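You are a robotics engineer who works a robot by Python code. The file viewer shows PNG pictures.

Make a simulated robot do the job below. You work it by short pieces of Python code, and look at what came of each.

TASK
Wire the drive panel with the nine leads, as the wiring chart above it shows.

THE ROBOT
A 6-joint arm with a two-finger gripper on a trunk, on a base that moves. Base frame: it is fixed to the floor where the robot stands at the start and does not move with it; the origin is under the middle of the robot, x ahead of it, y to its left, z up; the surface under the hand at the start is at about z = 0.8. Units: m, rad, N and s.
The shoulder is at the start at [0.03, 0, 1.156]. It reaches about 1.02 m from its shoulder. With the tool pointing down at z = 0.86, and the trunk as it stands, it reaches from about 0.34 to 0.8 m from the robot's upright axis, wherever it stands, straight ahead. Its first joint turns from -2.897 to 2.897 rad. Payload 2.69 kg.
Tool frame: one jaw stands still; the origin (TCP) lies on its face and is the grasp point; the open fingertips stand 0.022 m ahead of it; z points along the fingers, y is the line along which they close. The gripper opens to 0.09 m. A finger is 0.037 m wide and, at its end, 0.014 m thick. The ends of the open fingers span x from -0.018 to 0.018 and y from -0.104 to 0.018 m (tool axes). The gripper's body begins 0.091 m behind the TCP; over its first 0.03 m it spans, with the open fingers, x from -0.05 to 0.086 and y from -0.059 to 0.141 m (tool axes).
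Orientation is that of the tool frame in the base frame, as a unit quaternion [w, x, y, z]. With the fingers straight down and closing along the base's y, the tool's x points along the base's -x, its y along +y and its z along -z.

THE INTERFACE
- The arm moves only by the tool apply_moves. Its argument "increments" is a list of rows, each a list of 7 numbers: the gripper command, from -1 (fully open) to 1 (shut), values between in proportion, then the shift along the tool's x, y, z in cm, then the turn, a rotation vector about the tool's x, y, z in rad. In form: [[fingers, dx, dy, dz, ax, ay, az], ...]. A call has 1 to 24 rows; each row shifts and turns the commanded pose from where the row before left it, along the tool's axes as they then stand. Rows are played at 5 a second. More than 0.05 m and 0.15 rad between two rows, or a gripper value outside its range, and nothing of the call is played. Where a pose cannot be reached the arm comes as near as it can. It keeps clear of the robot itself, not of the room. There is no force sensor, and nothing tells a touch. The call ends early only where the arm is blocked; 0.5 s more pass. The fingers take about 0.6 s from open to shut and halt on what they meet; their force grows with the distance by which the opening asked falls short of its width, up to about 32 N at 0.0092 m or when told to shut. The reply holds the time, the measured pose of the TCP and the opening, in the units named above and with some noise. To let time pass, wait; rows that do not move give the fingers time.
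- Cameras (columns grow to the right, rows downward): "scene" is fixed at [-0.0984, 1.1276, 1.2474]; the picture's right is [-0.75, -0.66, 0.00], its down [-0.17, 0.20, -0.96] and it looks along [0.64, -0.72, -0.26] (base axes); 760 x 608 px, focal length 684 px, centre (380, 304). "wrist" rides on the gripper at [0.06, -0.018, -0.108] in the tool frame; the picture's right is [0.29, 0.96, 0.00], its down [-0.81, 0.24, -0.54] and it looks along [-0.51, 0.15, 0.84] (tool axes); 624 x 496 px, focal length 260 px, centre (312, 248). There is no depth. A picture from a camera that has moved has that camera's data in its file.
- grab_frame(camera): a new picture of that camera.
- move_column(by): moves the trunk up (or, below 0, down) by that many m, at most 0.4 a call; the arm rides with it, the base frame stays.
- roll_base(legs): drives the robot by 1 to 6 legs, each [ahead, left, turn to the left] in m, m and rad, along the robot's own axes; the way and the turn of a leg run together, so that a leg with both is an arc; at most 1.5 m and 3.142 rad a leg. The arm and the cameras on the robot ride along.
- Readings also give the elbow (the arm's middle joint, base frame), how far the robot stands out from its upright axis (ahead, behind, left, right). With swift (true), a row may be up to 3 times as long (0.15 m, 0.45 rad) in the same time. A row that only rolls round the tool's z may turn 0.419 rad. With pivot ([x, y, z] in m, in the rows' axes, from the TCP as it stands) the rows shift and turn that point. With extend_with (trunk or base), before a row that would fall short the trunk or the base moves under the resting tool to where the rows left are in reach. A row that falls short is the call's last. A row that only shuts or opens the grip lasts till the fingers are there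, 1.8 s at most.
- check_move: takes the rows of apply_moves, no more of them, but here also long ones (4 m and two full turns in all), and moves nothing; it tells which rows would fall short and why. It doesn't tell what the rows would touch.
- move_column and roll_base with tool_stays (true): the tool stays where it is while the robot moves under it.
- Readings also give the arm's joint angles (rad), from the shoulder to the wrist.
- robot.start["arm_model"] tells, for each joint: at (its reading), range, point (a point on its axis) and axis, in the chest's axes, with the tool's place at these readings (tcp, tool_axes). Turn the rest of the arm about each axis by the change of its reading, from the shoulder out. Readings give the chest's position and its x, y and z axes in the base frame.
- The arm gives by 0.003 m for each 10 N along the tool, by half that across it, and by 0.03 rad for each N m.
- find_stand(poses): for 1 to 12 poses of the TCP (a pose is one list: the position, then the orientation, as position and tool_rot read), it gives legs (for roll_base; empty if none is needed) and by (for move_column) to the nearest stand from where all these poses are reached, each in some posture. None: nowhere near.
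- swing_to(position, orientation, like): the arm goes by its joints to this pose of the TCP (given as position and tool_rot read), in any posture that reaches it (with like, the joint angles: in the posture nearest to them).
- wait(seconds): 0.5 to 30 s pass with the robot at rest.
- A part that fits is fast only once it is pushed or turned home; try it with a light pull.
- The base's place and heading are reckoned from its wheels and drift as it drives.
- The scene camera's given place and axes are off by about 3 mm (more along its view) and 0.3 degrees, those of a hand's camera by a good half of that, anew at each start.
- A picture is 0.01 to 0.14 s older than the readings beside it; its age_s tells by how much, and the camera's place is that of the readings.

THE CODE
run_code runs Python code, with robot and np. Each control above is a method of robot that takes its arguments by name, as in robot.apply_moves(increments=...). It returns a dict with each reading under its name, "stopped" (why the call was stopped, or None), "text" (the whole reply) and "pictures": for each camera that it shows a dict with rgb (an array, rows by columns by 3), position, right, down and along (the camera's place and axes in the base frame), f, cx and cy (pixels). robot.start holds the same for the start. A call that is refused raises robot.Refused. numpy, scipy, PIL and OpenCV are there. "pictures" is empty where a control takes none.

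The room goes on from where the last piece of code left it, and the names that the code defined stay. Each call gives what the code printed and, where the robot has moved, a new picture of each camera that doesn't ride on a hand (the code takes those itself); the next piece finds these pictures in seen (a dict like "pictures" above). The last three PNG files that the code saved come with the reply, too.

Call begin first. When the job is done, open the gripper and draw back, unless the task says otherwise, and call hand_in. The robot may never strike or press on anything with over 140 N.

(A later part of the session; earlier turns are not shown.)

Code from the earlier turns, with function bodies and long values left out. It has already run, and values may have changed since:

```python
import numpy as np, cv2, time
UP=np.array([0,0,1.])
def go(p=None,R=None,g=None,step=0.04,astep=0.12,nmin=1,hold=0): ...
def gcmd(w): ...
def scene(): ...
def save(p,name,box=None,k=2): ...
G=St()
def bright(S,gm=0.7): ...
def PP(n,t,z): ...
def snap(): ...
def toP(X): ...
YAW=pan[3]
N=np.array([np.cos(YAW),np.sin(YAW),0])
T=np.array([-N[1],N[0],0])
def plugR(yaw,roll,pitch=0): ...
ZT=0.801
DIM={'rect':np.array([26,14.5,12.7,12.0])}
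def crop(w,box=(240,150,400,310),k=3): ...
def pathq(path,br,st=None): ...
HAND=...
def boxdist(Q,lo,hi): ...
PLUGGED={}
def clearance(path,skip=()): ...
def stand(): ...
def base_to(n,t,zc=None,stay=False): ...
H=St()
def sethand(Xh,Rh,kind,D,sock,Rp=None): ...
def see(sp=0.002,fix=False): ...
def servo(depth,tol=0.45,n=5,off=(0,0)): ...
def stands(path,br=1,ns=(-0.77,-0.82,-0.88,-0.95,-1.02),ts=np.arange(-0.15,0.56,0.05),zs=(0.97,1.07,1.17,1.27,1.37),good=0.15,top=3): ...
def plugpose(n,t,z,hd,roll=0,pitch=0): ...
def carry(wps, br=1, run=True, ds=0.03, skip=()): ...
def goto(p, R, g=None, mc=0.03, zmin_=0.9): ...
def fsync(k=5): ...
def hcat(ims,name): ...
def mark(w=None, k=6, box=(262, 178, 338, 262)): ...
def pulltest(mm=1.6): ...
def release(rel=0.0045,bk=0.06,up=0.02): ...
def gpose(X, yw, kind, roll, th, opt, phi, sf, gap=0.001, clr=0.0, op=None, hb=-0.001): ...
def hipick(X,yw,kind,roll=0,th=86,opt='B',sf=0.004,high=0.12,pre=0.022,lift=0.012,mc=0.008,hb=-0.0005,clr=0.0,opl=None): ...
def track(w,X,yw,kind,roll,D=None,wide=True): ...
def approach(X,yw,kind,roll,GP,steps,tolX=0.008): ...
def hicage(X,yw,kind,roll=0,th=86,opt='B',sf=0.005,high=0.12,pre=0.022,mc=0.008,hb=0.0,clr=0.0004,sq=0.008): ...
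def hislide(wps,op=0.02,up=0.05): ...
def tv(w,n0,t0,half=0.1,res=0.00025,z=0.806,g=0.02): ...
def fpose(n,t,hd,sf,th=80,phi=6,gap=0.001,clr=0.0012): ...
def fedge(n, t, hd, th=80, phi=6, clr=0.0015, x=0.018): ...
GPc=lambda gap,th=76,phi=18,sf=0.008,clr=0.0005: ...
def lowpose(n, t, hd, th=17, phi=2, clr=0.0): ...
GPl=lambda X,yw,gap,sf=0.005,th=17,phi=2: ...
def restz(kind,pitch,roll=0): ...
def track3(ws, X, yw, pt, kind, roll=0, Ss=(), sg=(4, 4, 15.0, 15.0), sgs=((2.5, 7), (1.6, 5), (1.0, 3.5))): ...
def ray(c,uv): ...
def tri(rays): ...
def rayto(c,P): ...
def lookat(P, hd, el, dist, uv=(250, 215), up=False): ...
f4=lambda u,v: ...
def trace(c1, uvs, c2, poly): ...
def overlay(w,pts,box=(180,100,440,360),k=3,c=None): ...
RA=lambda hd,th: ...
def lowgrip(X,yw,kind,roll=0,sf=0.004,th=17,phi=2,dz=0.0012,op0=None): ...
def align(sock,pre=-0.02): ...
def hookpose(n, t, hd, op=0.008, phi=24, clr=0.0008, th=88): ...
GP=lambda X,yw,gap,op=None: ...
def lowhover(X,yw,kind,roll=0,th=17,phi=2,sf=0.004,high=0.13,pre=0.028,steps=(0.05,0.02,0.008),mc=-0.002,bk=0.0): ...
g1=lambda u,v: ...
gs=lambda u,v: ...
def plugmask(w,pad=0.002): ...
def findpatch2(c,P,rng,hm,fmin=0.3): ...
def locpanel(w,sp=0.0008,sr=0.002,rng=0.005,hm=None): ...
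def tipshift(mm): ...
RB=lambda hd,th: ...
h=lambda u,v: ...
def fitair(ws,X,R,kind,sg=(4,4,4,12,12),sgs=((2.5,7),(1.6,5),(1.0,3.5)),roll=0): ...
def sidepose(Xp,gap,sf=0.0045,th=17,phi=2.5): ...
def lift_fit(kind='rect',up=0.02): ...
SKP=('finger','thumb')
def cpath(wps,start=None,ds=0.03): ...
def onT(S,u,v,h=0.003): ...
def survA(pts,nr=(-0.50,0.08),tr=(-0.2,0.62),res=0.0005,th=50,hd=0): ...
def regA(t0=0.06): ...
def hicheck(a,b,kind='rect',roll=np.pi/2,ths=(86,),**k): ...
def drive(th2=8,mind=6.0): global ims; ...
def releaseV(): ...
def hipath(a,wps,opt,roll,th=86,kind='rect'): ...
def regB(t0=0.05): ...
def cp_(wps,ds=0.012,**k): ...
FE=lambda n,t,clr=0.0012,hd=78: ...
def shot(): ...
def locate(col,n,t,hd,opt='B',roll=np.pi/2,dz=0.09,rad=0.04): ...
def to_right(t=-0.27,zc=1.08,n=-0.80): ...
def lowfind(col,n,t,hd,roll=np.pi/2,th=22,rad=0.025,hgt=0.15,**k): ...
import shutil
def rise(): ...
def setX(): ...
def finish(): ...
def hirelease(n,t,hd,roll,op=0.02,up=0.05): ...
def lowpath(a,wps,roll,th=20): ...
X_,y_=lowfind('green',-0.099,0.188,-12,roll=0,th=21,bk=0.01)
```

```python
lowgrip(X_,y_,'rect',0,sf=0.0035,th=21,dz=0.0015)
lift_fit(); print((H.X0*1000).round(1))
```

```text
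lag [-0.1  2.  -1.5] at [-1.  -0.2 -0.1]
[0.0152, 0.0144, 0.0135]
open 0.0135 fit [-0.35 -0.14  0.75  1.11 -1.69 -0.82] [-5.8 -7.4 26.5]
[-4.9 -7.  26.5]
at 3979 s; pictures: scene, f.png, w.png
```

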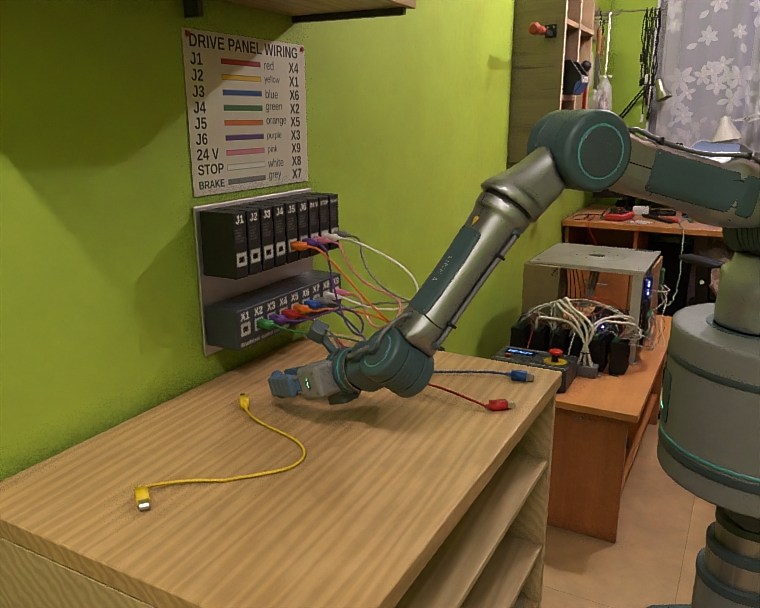

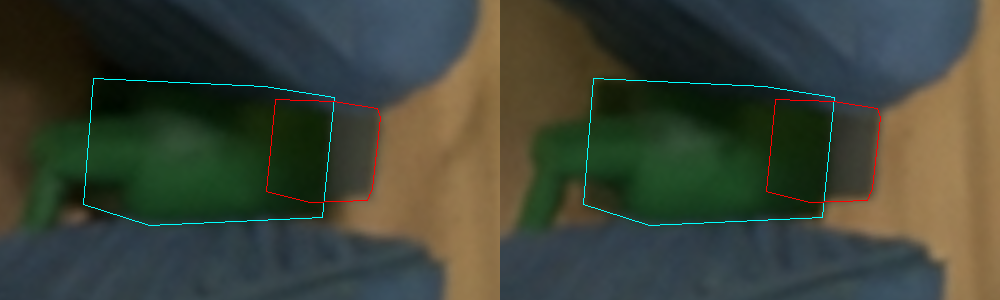

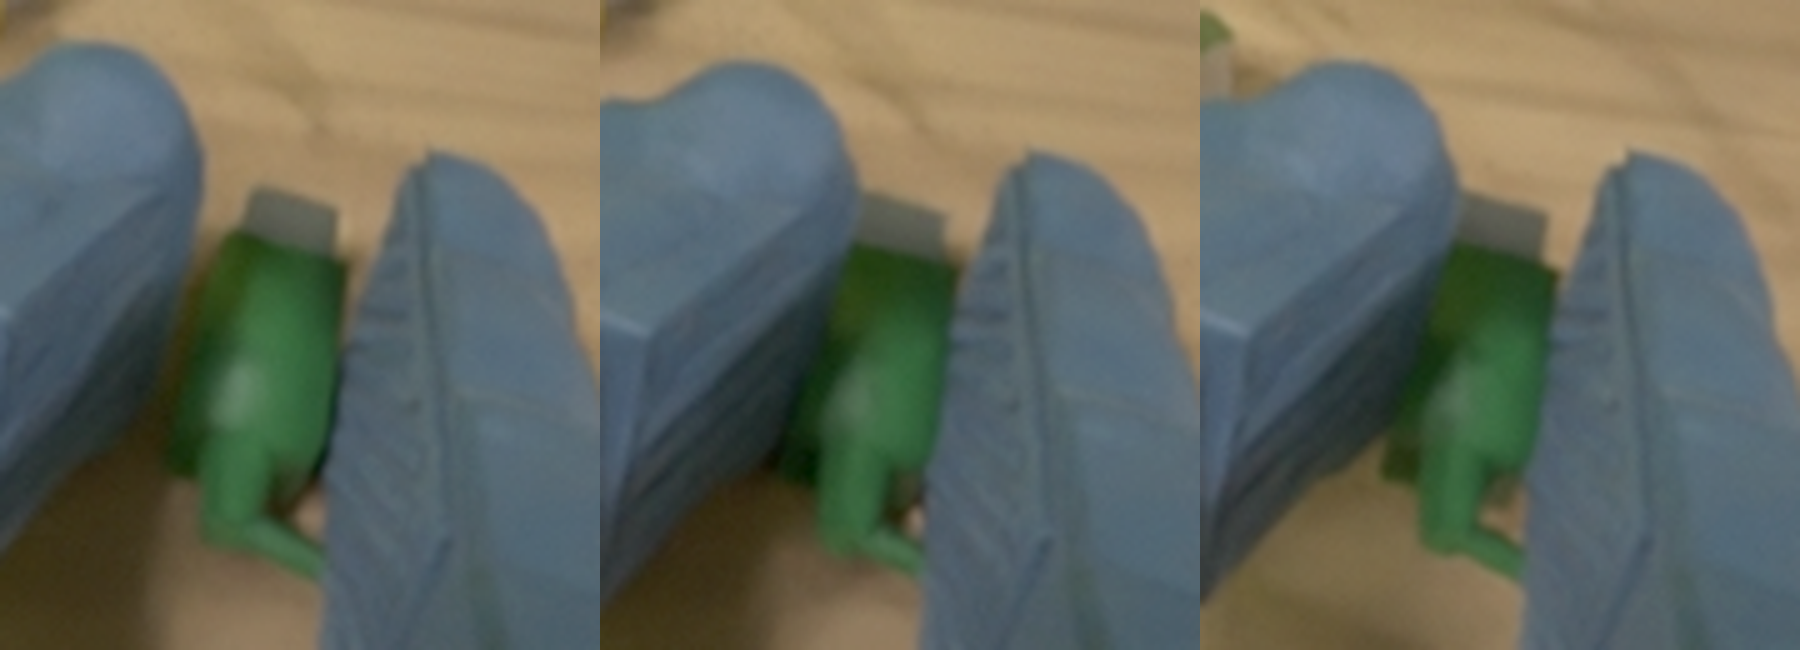

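```python
H.X=np.array([-6.1,-7.5,27.0])/1000; H.R=H.R0.copy()
carry([(-0.11,0.195,0.88,-12,0,0),(-0.13,0.18,0.98,-5,0,0),(-0.13,0.12,1.035,0,0,0)],skip=SKP+('block',),ds=0.012); S1=scene(); print(G.open)
carry([(-0.08,0.04,1.03,0,0,0)],skip=SKP,ds=0.012); S2=scene()
sethand(H.X,H.R,'rect',DIM['rect'],'J4',plugR(YAW,0)); H.Wd=0.0145
print(see(0.004,True)); hcat([crop(S2,(200,170,480,420),3),crop(bright(H.w,0.8),(60,0,560,420),1.8)],'s.png'); align('J4')
```

```text
margin 0.67 (0.044, 'body/table')
0.0135
margin 0.58 (0.154, 'block/J7')
tip [-67.6   3.   13.3] lag [-0.7 -1.6 -2.2] rot [-2. -1. -5.] k 19 rms 0.05 open 0.0135
tip [-20.1  -0.1   1.2] lag [ 0.9 -0.8 -1. ] rot [-1. -1. -4.] k 16 rms 0.06 open 0.0135
3 tip [-8.   0.1  0.2] lag [ 1.2 -0.7 -1.5] rot [-2. -2. -4.] k 16 rms 0.06 open 0.0135
1 tip [-3.6 -0.  -0.3] lag [ 2.1 -0.7 -1.8] rot [-1. -2. -4.] k 16 rms 0.06 open 0.0135
at 3991 s; pictures: scene, s.png, w.png
```

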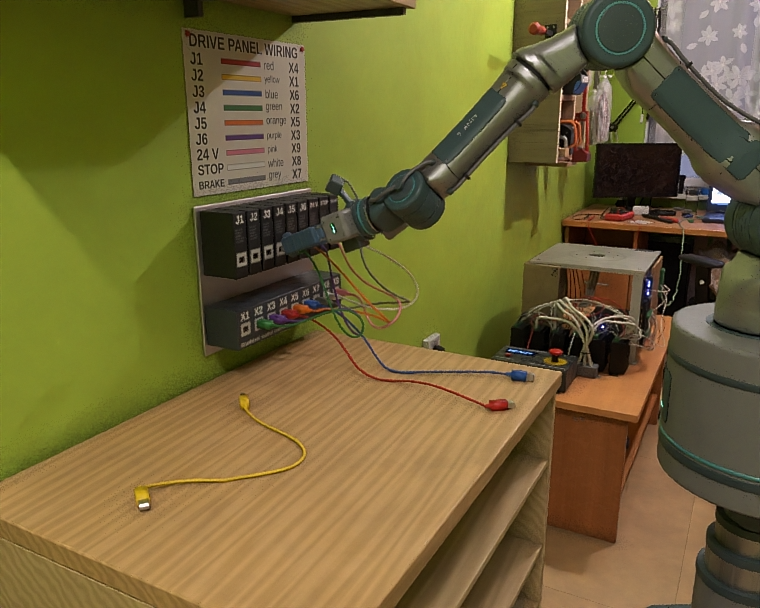

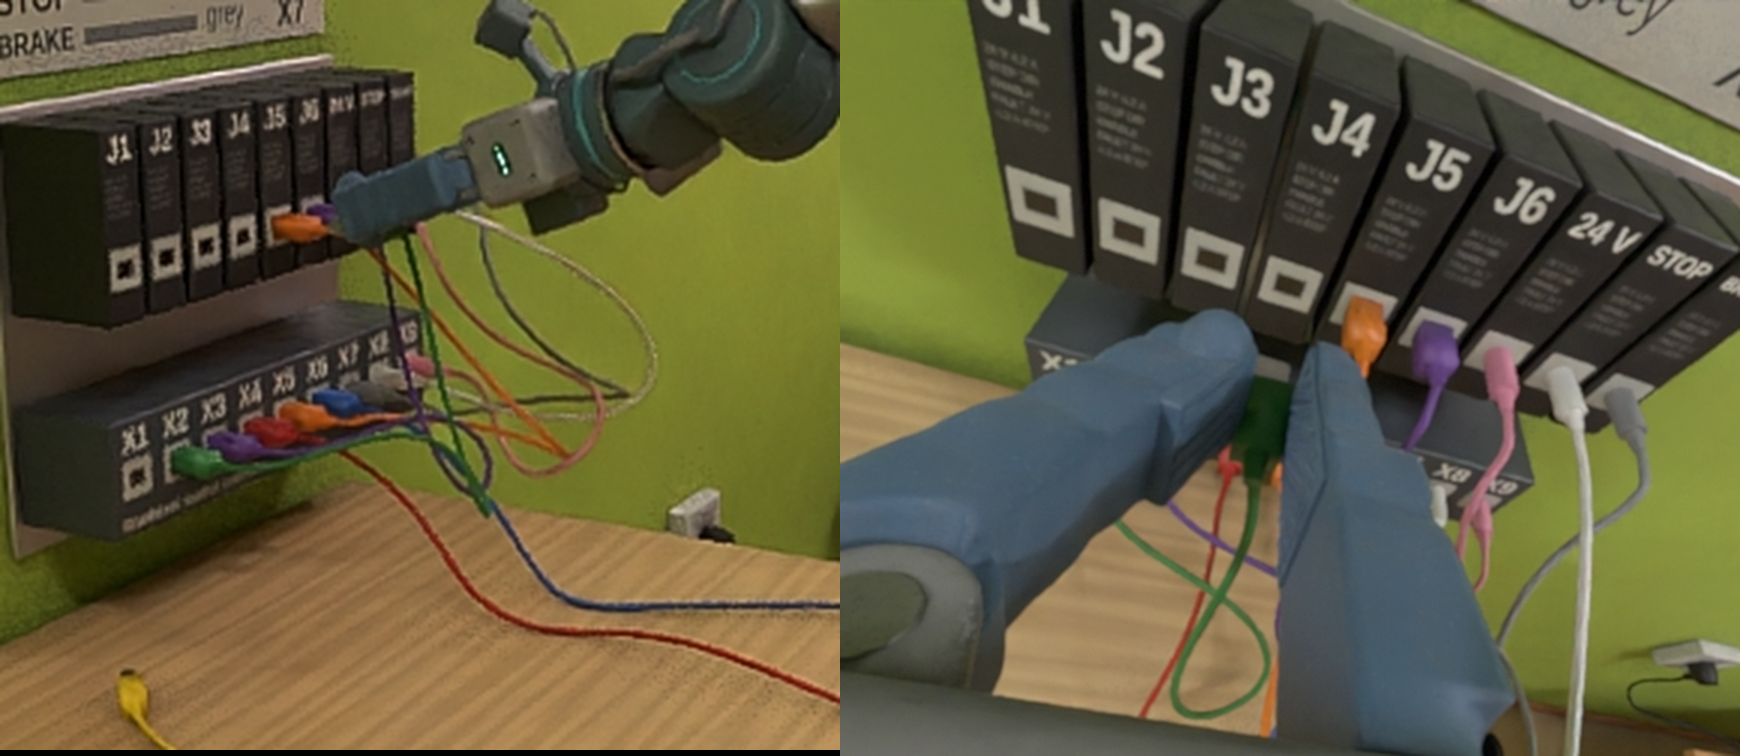

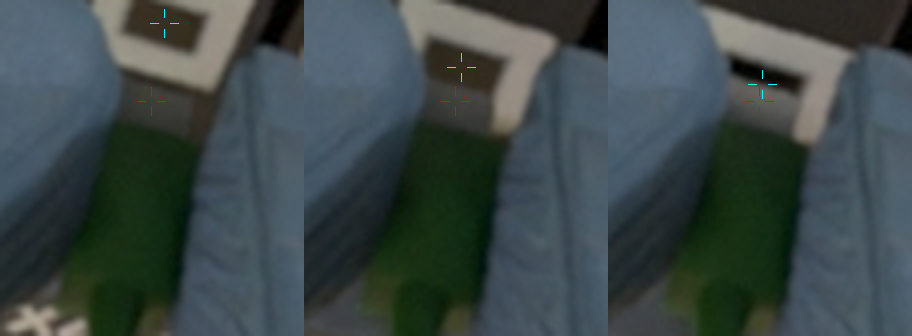

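```python
H.X=np.array([-6.8,-7.5,25.9])/1000; servo(-3.5); m0=mark(k=4)
ok=drive(mind=5.0); print(ok); shutil.copy('w.png','f.png')
if ok and (H.lag-H.lag0)[0]<-6.5:
    d=pulltest(); print(d)
    if d<0.6:
        release(); w=snap(); hcat([crop(bright(H.wend,0.75),(200,120,420,340),3),crop(bright(w,0.75),(200,120,420,340),3)],'w.png'); print(PLUGGED)
```

```text
3 tip [-3.8  0.4  0.3] lag [ 1.6 -0.8 -1.9] rot [-1. -2. -4.] k 17 rms 0.08 open 0.0135
tip [-2.1  0.1  0.8] lag [ 1.3 -1.  -1.4] rot [-1. -2. -4.] k 17 rms 0.06 open 0.0135 dlag [-0.3 -0.2  0.5] corner -9.2
tip [-0.2  0.2 -0.2] lag [ 1.3 -0.9 -2.3] rot [-3.  2. -3.] k 17 rms 0.08 open 0.0135 dlag [-0.3 -0.1 -0.4] corner -7.2
tip [ 1.2  0.  -0.2] lag [ 0.7 -1.1 -2.3] rot [-2.  2. -2.] k 17 rms 0.06 open 0.0135 dlag [-0.9 -0.4 -0.4] corner -5.8
tip [ 3.2  0.  -0.2] lag [ 0.6 -1.1 -2.3] rot [-2.  2. -2.] k 17 rms 0.06 open 0.0135 dlag [-0.9 -0.4 -0.4] corner -3.8
tip [ 4.8  0.1 -0.2] lag [ 0.3 -1.1 -2.3] rot [-2.  2. -2.] k 16 rms 0.05 open 0.0135 dlag [-1.3 -0.3 -0.4] corner -2.2
tip [ 5.4  0.1 -0.2] lag [-1.1 -1.  -2.2] rot [-2.  3. -2.] k 16 rms 0.06 open 0.0135 dlag [-2.6 -0.3 -0.3] corner -1.5
tip [ 6.2  0.2 -0.2] lag [-2.3 -0.9 -2.2] rot [-2.  5. -3.] k 16 rms 0.07 open 0.0135 dlag [-3.9 -0.2 -0.3] corner -0.7
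before closing tip [ 6.5 -0.2  0.4] lag [ 1.5 -1.1 -1.6] rot [ 4. -4. -0.] k 16 rms 0.05 open 0.0186
closed 0.0146 0.0134 tip [ 6.9 -0.  -0.2] lag [ 2.  -0.9 -2.1] rot [ 1. -2.  0.] k 17 rms 0.04 open 0.0134 corner -6.6
tip [ 6.9 -0.  -0.2] lag [ 0.5 -1.  -2.1] rot [ 1. -1.  1.] k 17 rms 0.05 open 0.0134 dlag [-1.5 -0.   0. ] corner -6.6
tip [ 6.9 -0.  -0.2] lag [-1.  -0.9 -2.1] rot [ 1. -1.  0.] k 17 rms 0.05 open 0.0134 dlag [-3.   0.   0.1] corner -6.6
tip [ 7.   0.  -0.2] lag [-2.5 -1.  -2. ] rot [ 1. -0.  2.] k 17 rms 0.05 open 0.0134 dlag [-4.5 -0.   0.1] corner -6.5
tip [ 7.6  0.1 -0.2] lag [-3.3 -0.9 -2. ] rot [1. 1. 2.] k 17 rms 0.05 open 0.0134 dlag [-5.3  0.1  0.1] corner -5.9
tip [11.   0.1 -0.2] lag [-1.4 -0.8 -2.1] rot [ 2. -1.  1.] k 16 rms 0.07 open 0.0134 dlag [-3.4  0.2  0. ] corner -2.5
tip [11.4  0.2 -0.2] lag [-2.5 -0.8 -2.1] rot [ 2. -0.  1.] k 16 rms 0.06 open 0.0134 dlag [-4.5  0.2  0. ] corner -2.1
tip [11.5  0.3 -0.2] lag [-3.9 -0.7 -2. ] rot [1. 0. 2.] k 16 rms 0.06 open 0.0134 dlag [-5.9  0.3  0.1] corner -2.0
tip [11.6  0.4 -0.3] lag [-5.3 -0.5 -2. ] rot [1. 1. 1.] k 16 rms 0.05 open 0.0134 dlag [-7.3  0.4  0.1] corner -1.8
True
home 11.6, unloaded 11.7, pulled 11.6 dlag [1.6 0.5 0. ]
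again home 11.6
-0.007614615090329124
{'X8': 'white', 'J8': 'white', 'X7': 'grey', 'J9': 'grey', 'X9': 'pink', 'J7': 'pink', 'X6': 'blue', 'X5': 'orange', 'X4': 'red', 'X3': 'purple', 'J6': 'purple', 'J5': 'orange', 'X2': 'green', 'J4': 'green'}
at 4015 s; pictures: scene, f.png, w.png
```

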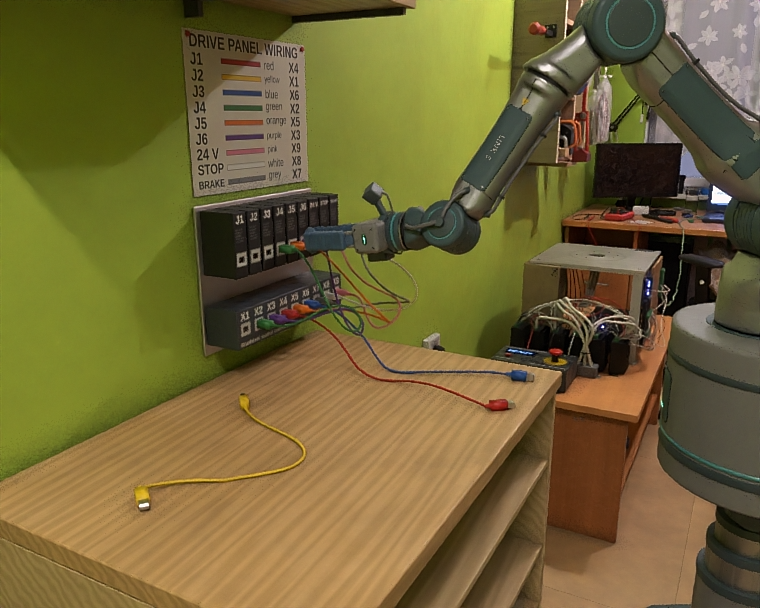

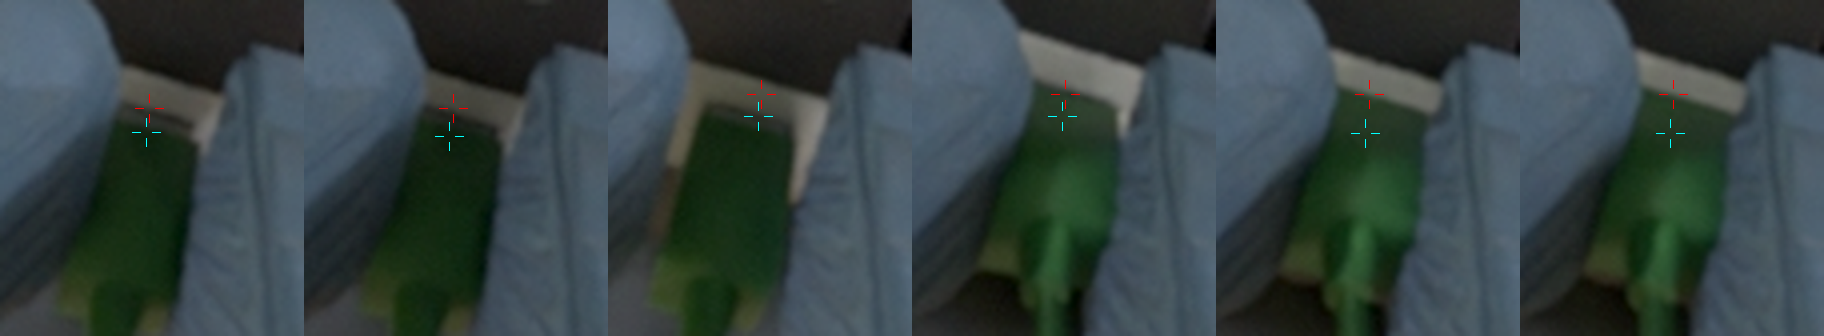

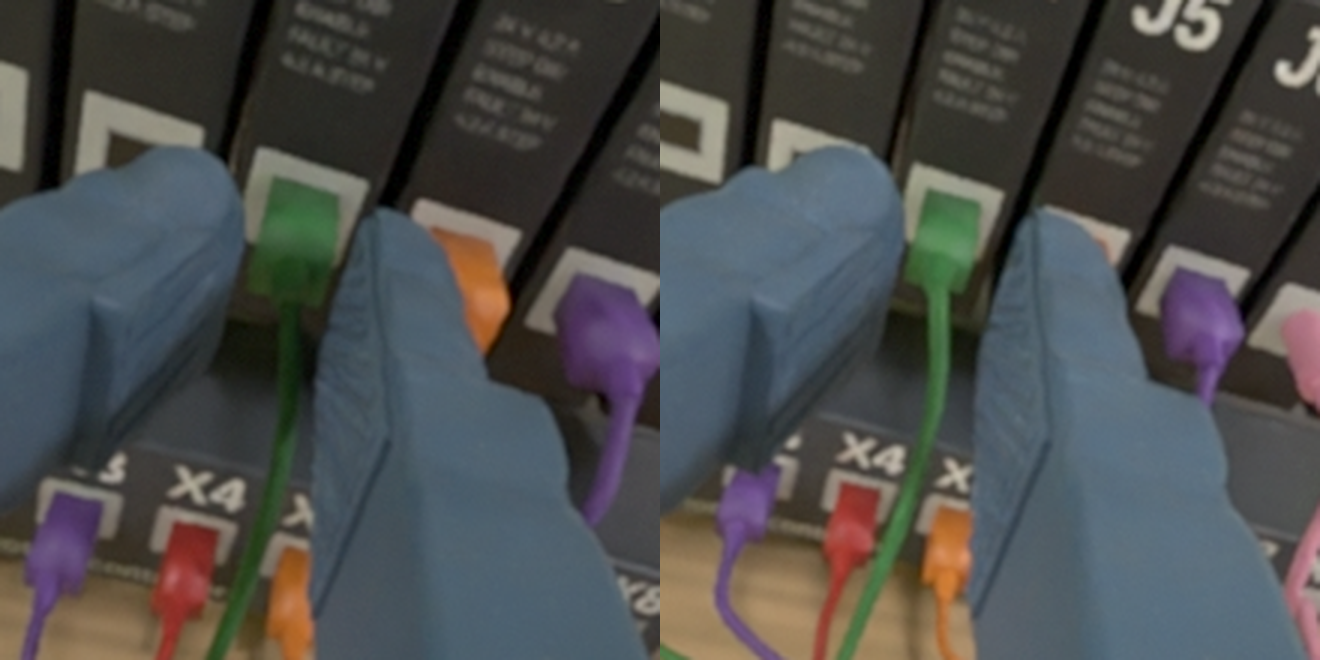

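```python
fsync(); go(G.cp-N*0.05+UP*0.05+T*0.02,step=0.015); go(G.cp-N*0.10+UP*0.03+T*0.02,step=0.025)
P=hipath((-0.4255,-0.086,-168),[(-0.38,-0.095,0.825,-135,0),(-0.29,-0.10,0.815,-95,0)],'A',np.pi/2,86); print(round(pathq(P,1)[0],2),clearance(P,SKP))
WJ=[(-0.29,-0.09,0.90,-100,90,0),(-0.27,0.0,1.0,-60,90,0)]
P1=lowpath((-0.29,-0.10,-105),WJ,np.pi/2,22); print(clearance(P1,SKP),stands(P1,1,ts=np.arange(-0.35,0.61,0.05),good=0.25,top=5))
goto(PP(-0.33,0.0,1.08),RA(-60,75),g=-1)
X,yw=locate('blue',-0.4255,-0.086,-168,opt='A',rad=0.025); save(bright(H.wl,0.85),'w.png',(0,0,624,496),1.5)
```

```text
resync [ 0.6  0.3 -1.3] [ 3.7 -3.4  3. ]
0.31 (0.0813, 'body/table')
(0.0104, 'block/table') [(0.25, (-0.803, -0.242, 1.17)), (0.28, (-0.803, -0.242, 1.27)), (0.27, (-0.77, -0.2, 1.07)), (0.29, (-0.77, -0.25, 1.17)), (0.3, (-0.82, -0.2, 1.17))]
located [-0.4243 -0.0845  0.8083] -170.9 0.27
at 4028 s; pictures: scene, w.png
```

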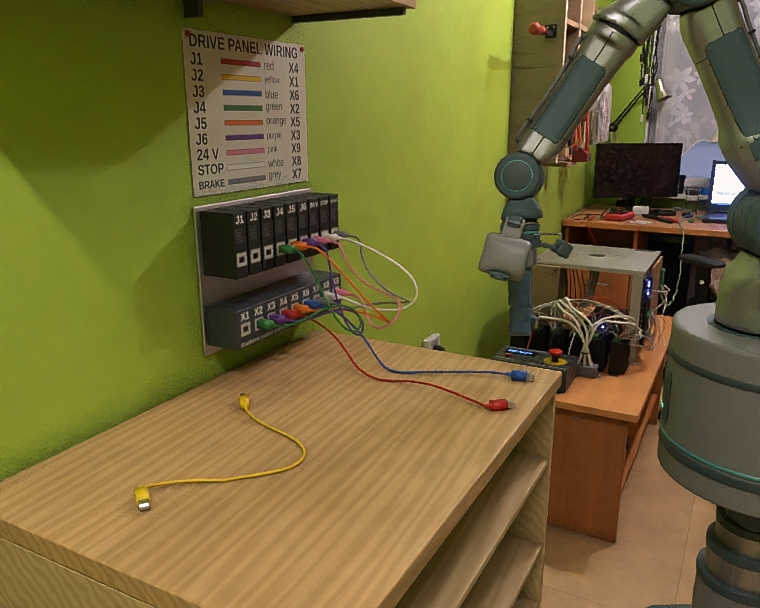

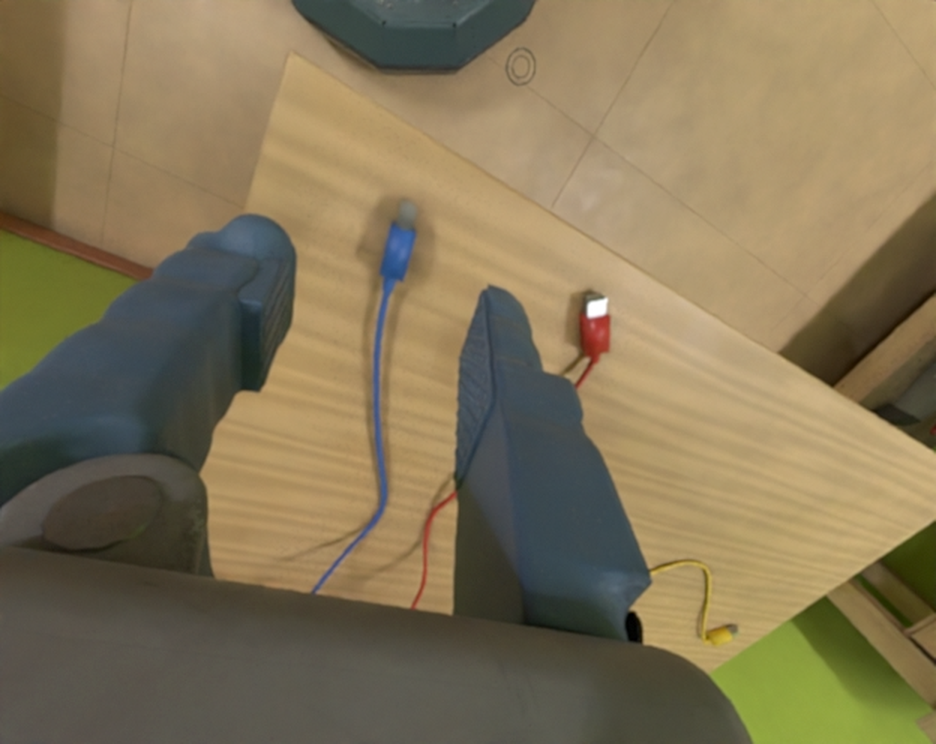

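```python
hipick(X,yw,'rect',np.pi/2,th=86,opt='A',high=0.07)
for w_ in [(-0.39,-0.095,0.85,-140,0),(-0.30,-0.10,0.84,-100,0)]:
    cp_([w_],ds=0.012); print(G.open)
    if G.open<0.008: break
else:
    cp_([(-0.29,-0.095,0.82,-92,0)],ds=0.01); p,R=plugpose(-0.29,-0.095,ZT+0.0085,-92,90); go(p,R,step=0.004); w=hirelease(-0.29,-0.085,-92,90)
```

```text
phi 14.7 margin 0.31 (0.0726, 'body/table')
0.05 [-0.4239 -0.0846  0.8083] -170.9 0.28
0.022 [-0.4262 -0.0841  0.8083] -172.5 0.29
at [-0.7 -0.   0.3] [-0.4  0.8 -0.1] phi 21.4 openings [0.0146, 0.0132, 0.0123, 0.0123]
margin 0.30 (0.0915, 'body/table')
0.0123
margin 0.52 (0.111, 'body/table')
0.0123
margin 0.90 (0.091, 'body/table')
at 4049 s; pictures: scene, f.png, w.png, s.png
```

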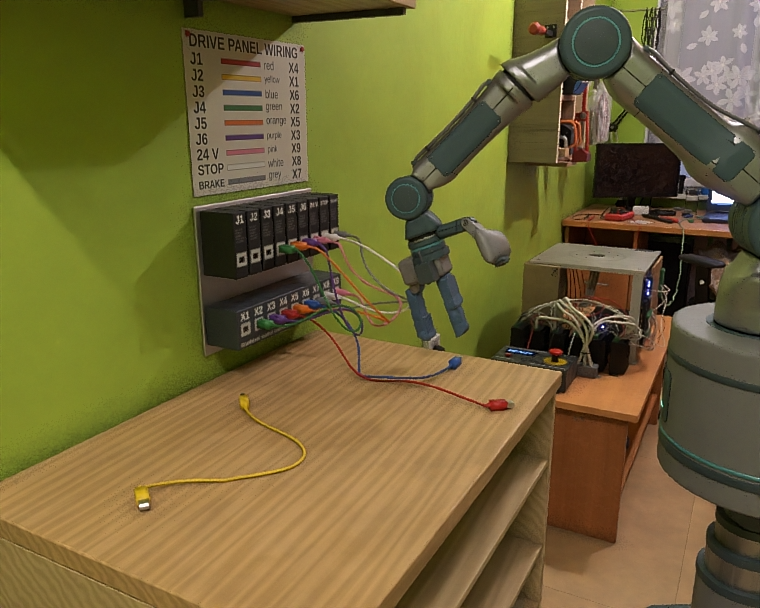

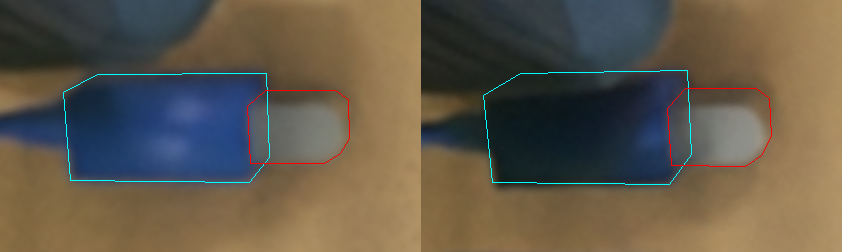

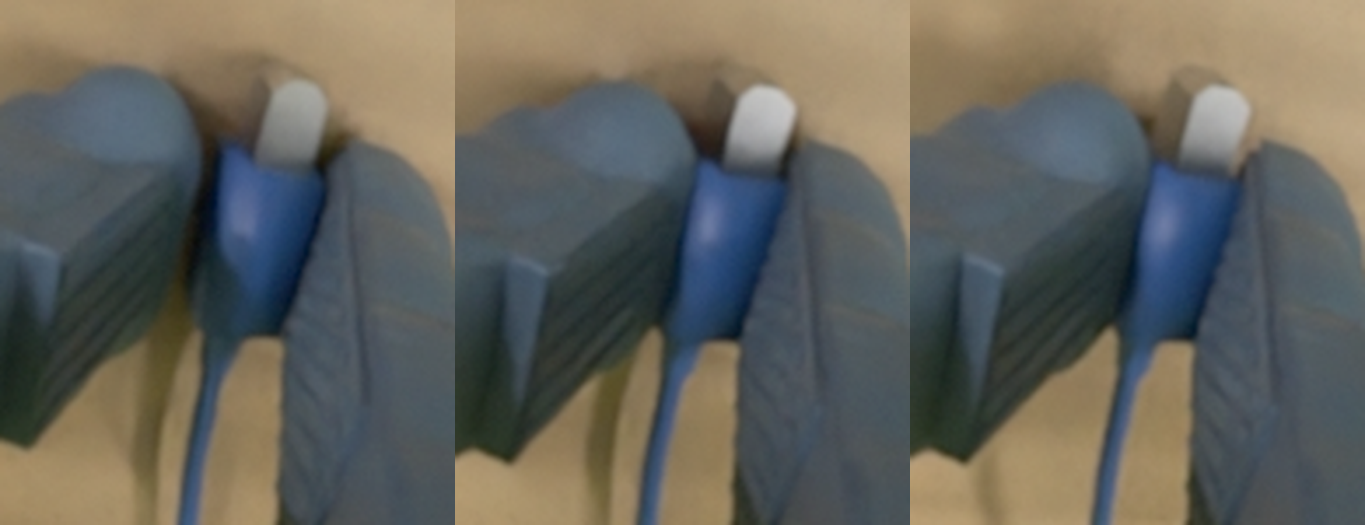

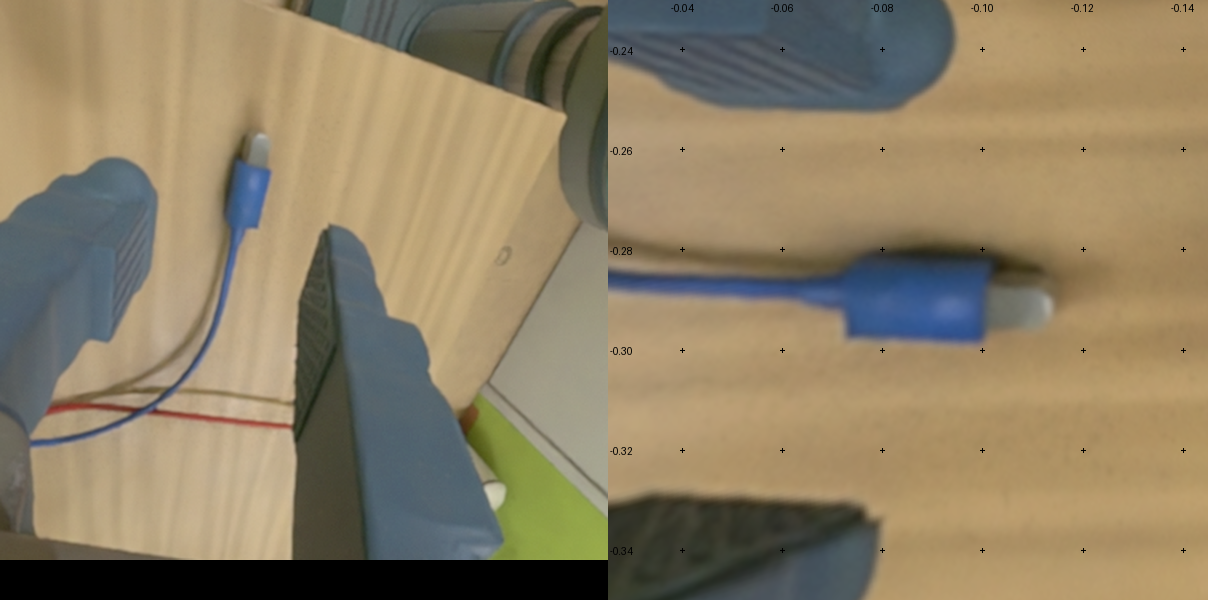

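```python
for th in (22,24,26):
    p,R,_=gpose(PP(-0.29,-0.10,ZT+0.00725),YAW+np.radians(-92),'rect',np.pi/2,th,'A',2,0.004,0.001,0.0)
    for h,Pts in HAND.items():
        Q=toP(p+Pts@R.T); i=Q[:,2].argmin(); d=boxdist(Q,[-0.445,0.028,ZT],[-0.40,0.072,ZT+0.016]).min()
        if h in('block','body'): print(th,h,Q[i].round(3),round(d,4),len(Q))
print(np.unique(HAND['block'].round(3),axis=0).min(0),np.unique(HAND['block'].round(3),axis=0).max(0))
```

```text
22 body [-0.232  0.015  0.827] 0.0819 27
22 block [-0.39   0.024  0.811] 0.0021 36
24 body [-0.232  0.015  0.831] 0.0827 27
24 block [-0.39   0.025  0.815] 0.0014 36
26 body [-0.232  0.014  0.834] 0.0837 27
26 block [-0.39   0.026  0.819] 0.0034 36
[-0.05   0.097 -0.155] [ 0.028  0.143 -0.085]
at 4049 s; pictures: none, as the robot has not moved
```

```python
go(G.cp+UP*0.10,step=0.03); base_to(*stand()[:2],1.2,True); print(stand())
X_,y_=lowfind('blue',-0.29,-0.10,-92,th=26,hgt=0.15)
```

```text
[-0.8    -0.2421  1.1987]
[-0.2898 -0.0999  0.8083] -92.8 0.3
margin 0.50 (0.0182, 'block/table')
0.05 [-0.2902 -0.0995  0.8083] -92.8 0.26
0.02 [-0.2891 -0.1012  0.8083] -94.0 0.28
0.008 [-0.2898 -0.1012  0.8083] -94.4 0.29
at 4058 s; pictures: scene, f.png, w.png
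```

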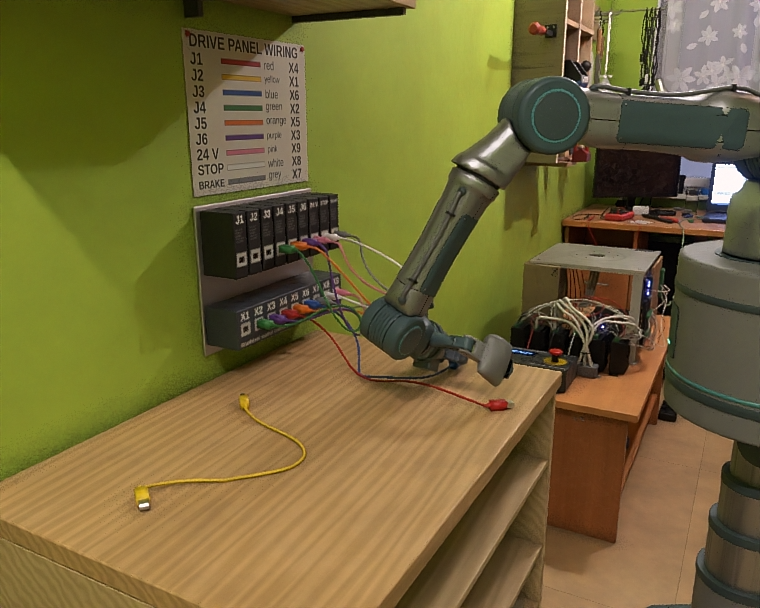

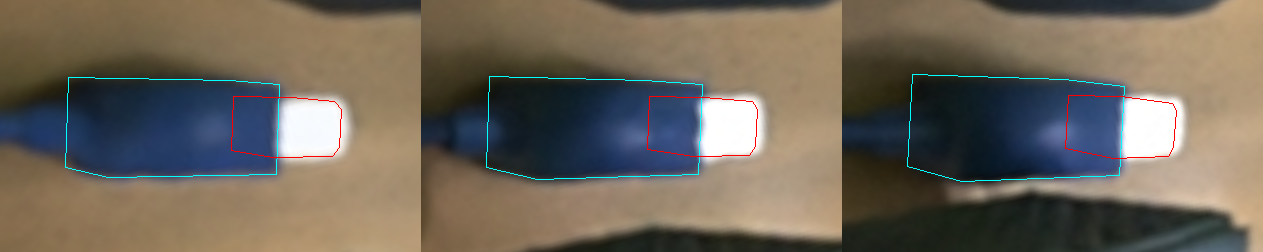

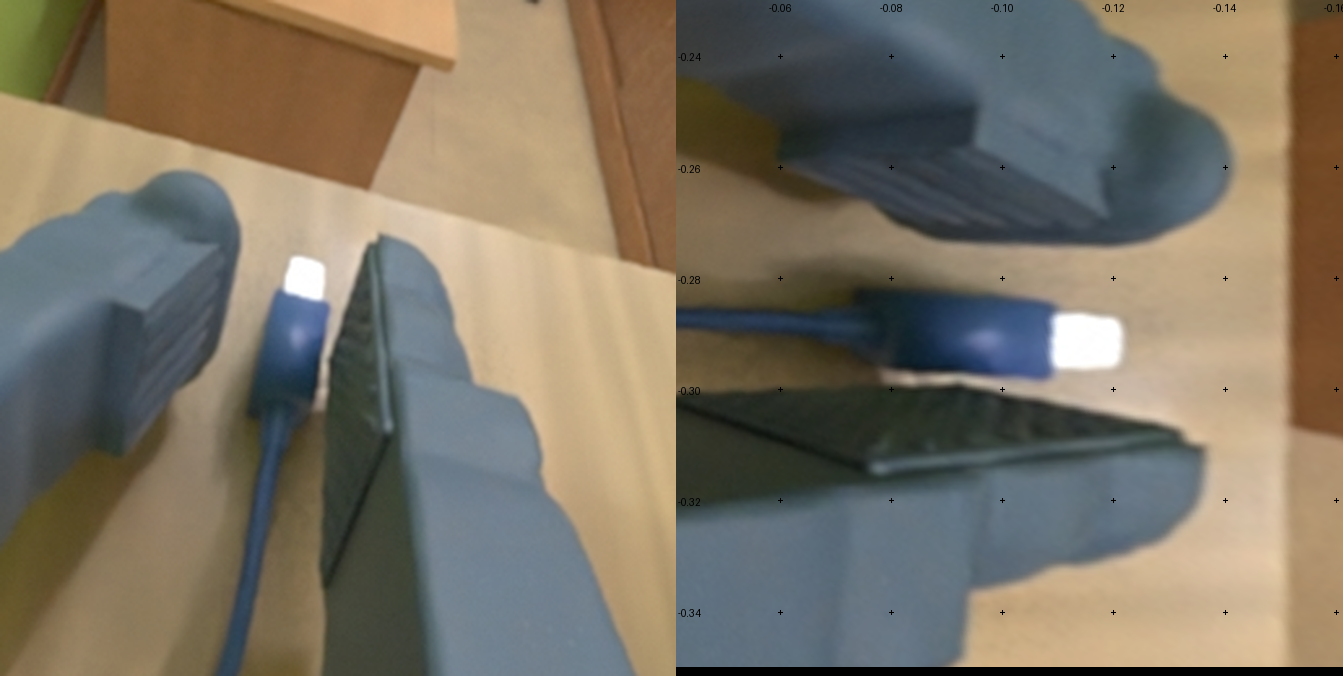

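```python
lowgrip(X_,y_,'rect',np.pi/2,sf=0.003,th=24.5,dz=0.0015)
lift_fit(); print((H.X0*1000).round(1))
```

```text
lag [-0.8  0.3  0.7] at [ 1.3  0.1 -0.6]
[0.0133, 0.0118, 0.0116]
open 0.0116 fit [ 2.1  -0.52  0.77  1.23 -2.57 -0.23] [-2.  -7.  30.8]
[-2.1 -6.  28.5]
at 4067 s; pictures: scene, f.png, w.png
```

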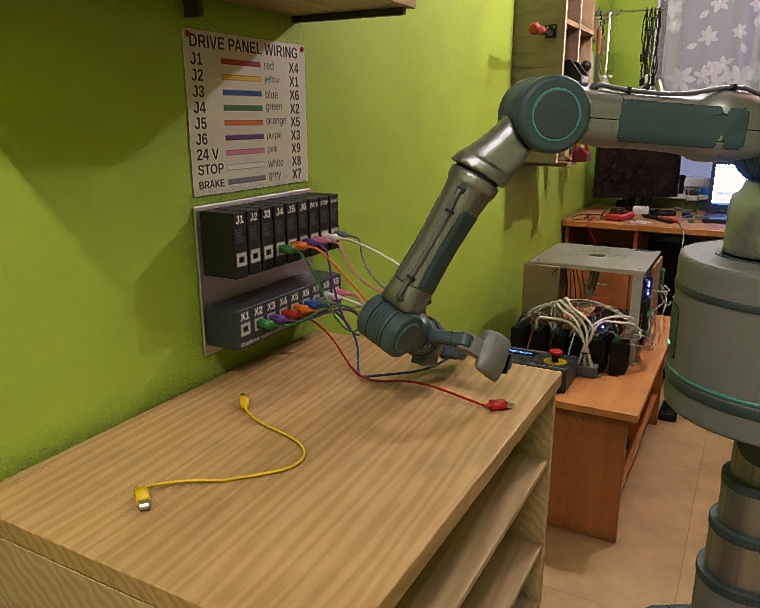

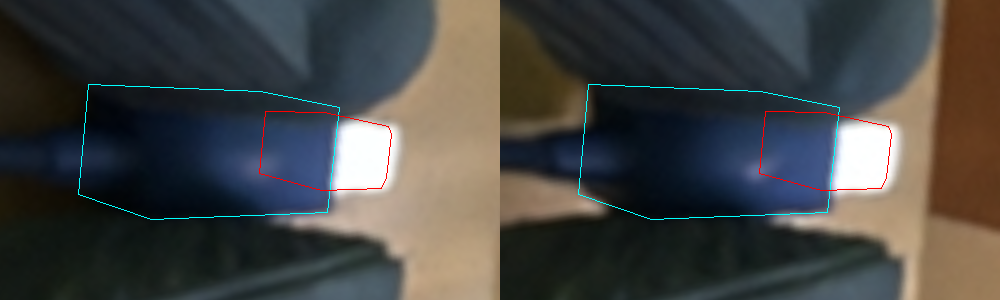

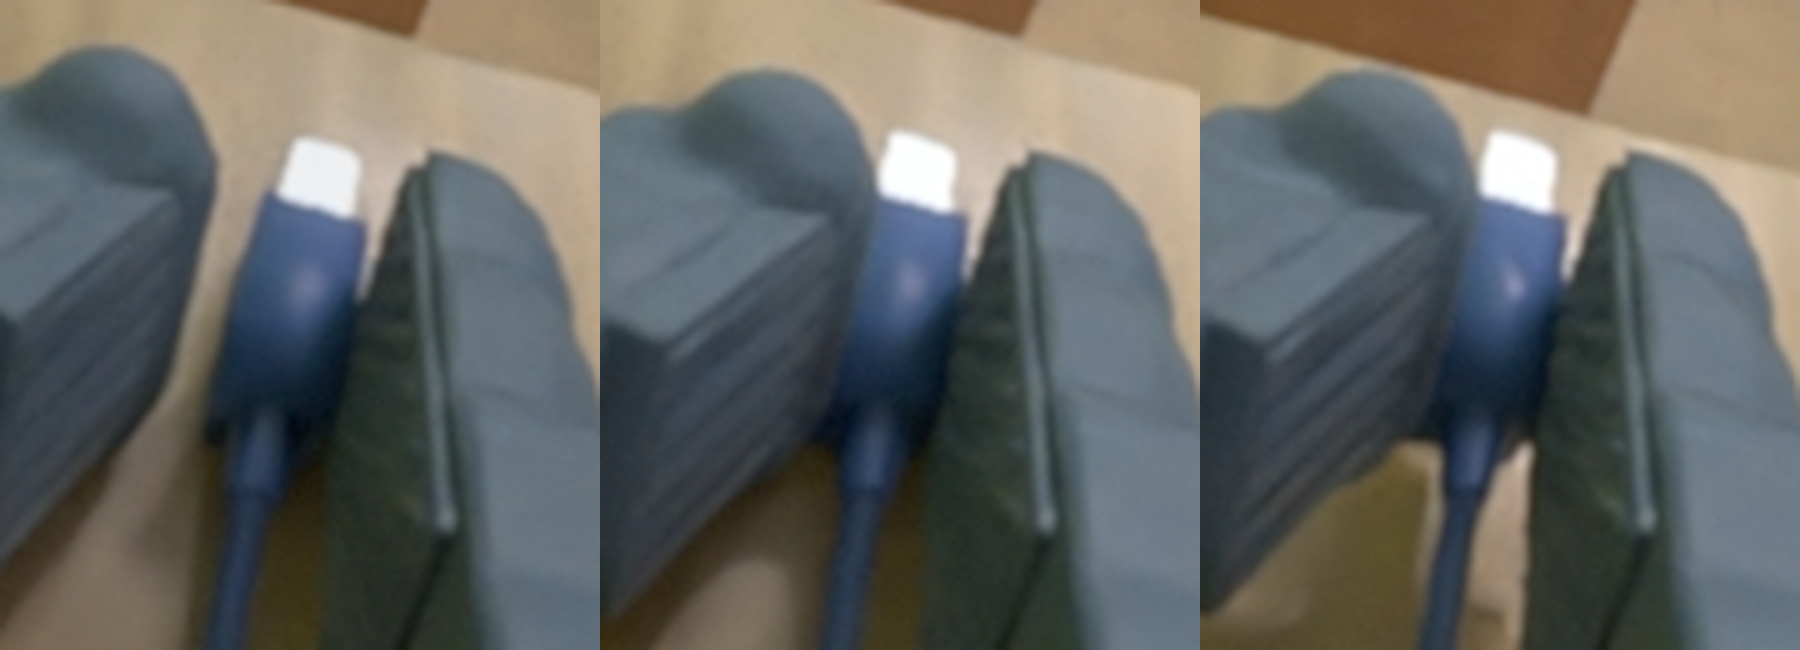

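```python
go(G.cp-UP*0.0195,step=0.005); go(g=gcmd(0.0177),hold=3); go(G.cp+UP*0.008+G.cR[:,1]*0.001,g=gcmd(0.0227),step=0.004,hold=1)
w=snap(); Xn,yn,im,rms=track(w,X_,y_,'rect',np.pi/2); print(toP(Xn),np.degrees(yn-YAW),rms)
lowgrip(Xn,yn,'rect',np.pi/2,sf=0.0055,th=24.5,dz=0.0015)
lift_fit(); print((H.X0*1000).round(1))
```

```text
[-0.29   -0.1031  0.8083] -96.52736280885239 0.27665988671595615
lag [-1.1  0.8 -0.7] at [ 0.3  2.1 -0.4]
[0.0136, 0.0093, 0.0015]
open 0.0015 fit [-0.03 -0.01  0.01  0.13 -0.03 -0.  ] [-4.2 -6.1 25.1]
[-4.2 -6.  25.1]
at 4080 s; pictures: scene, f.png, w.png
```

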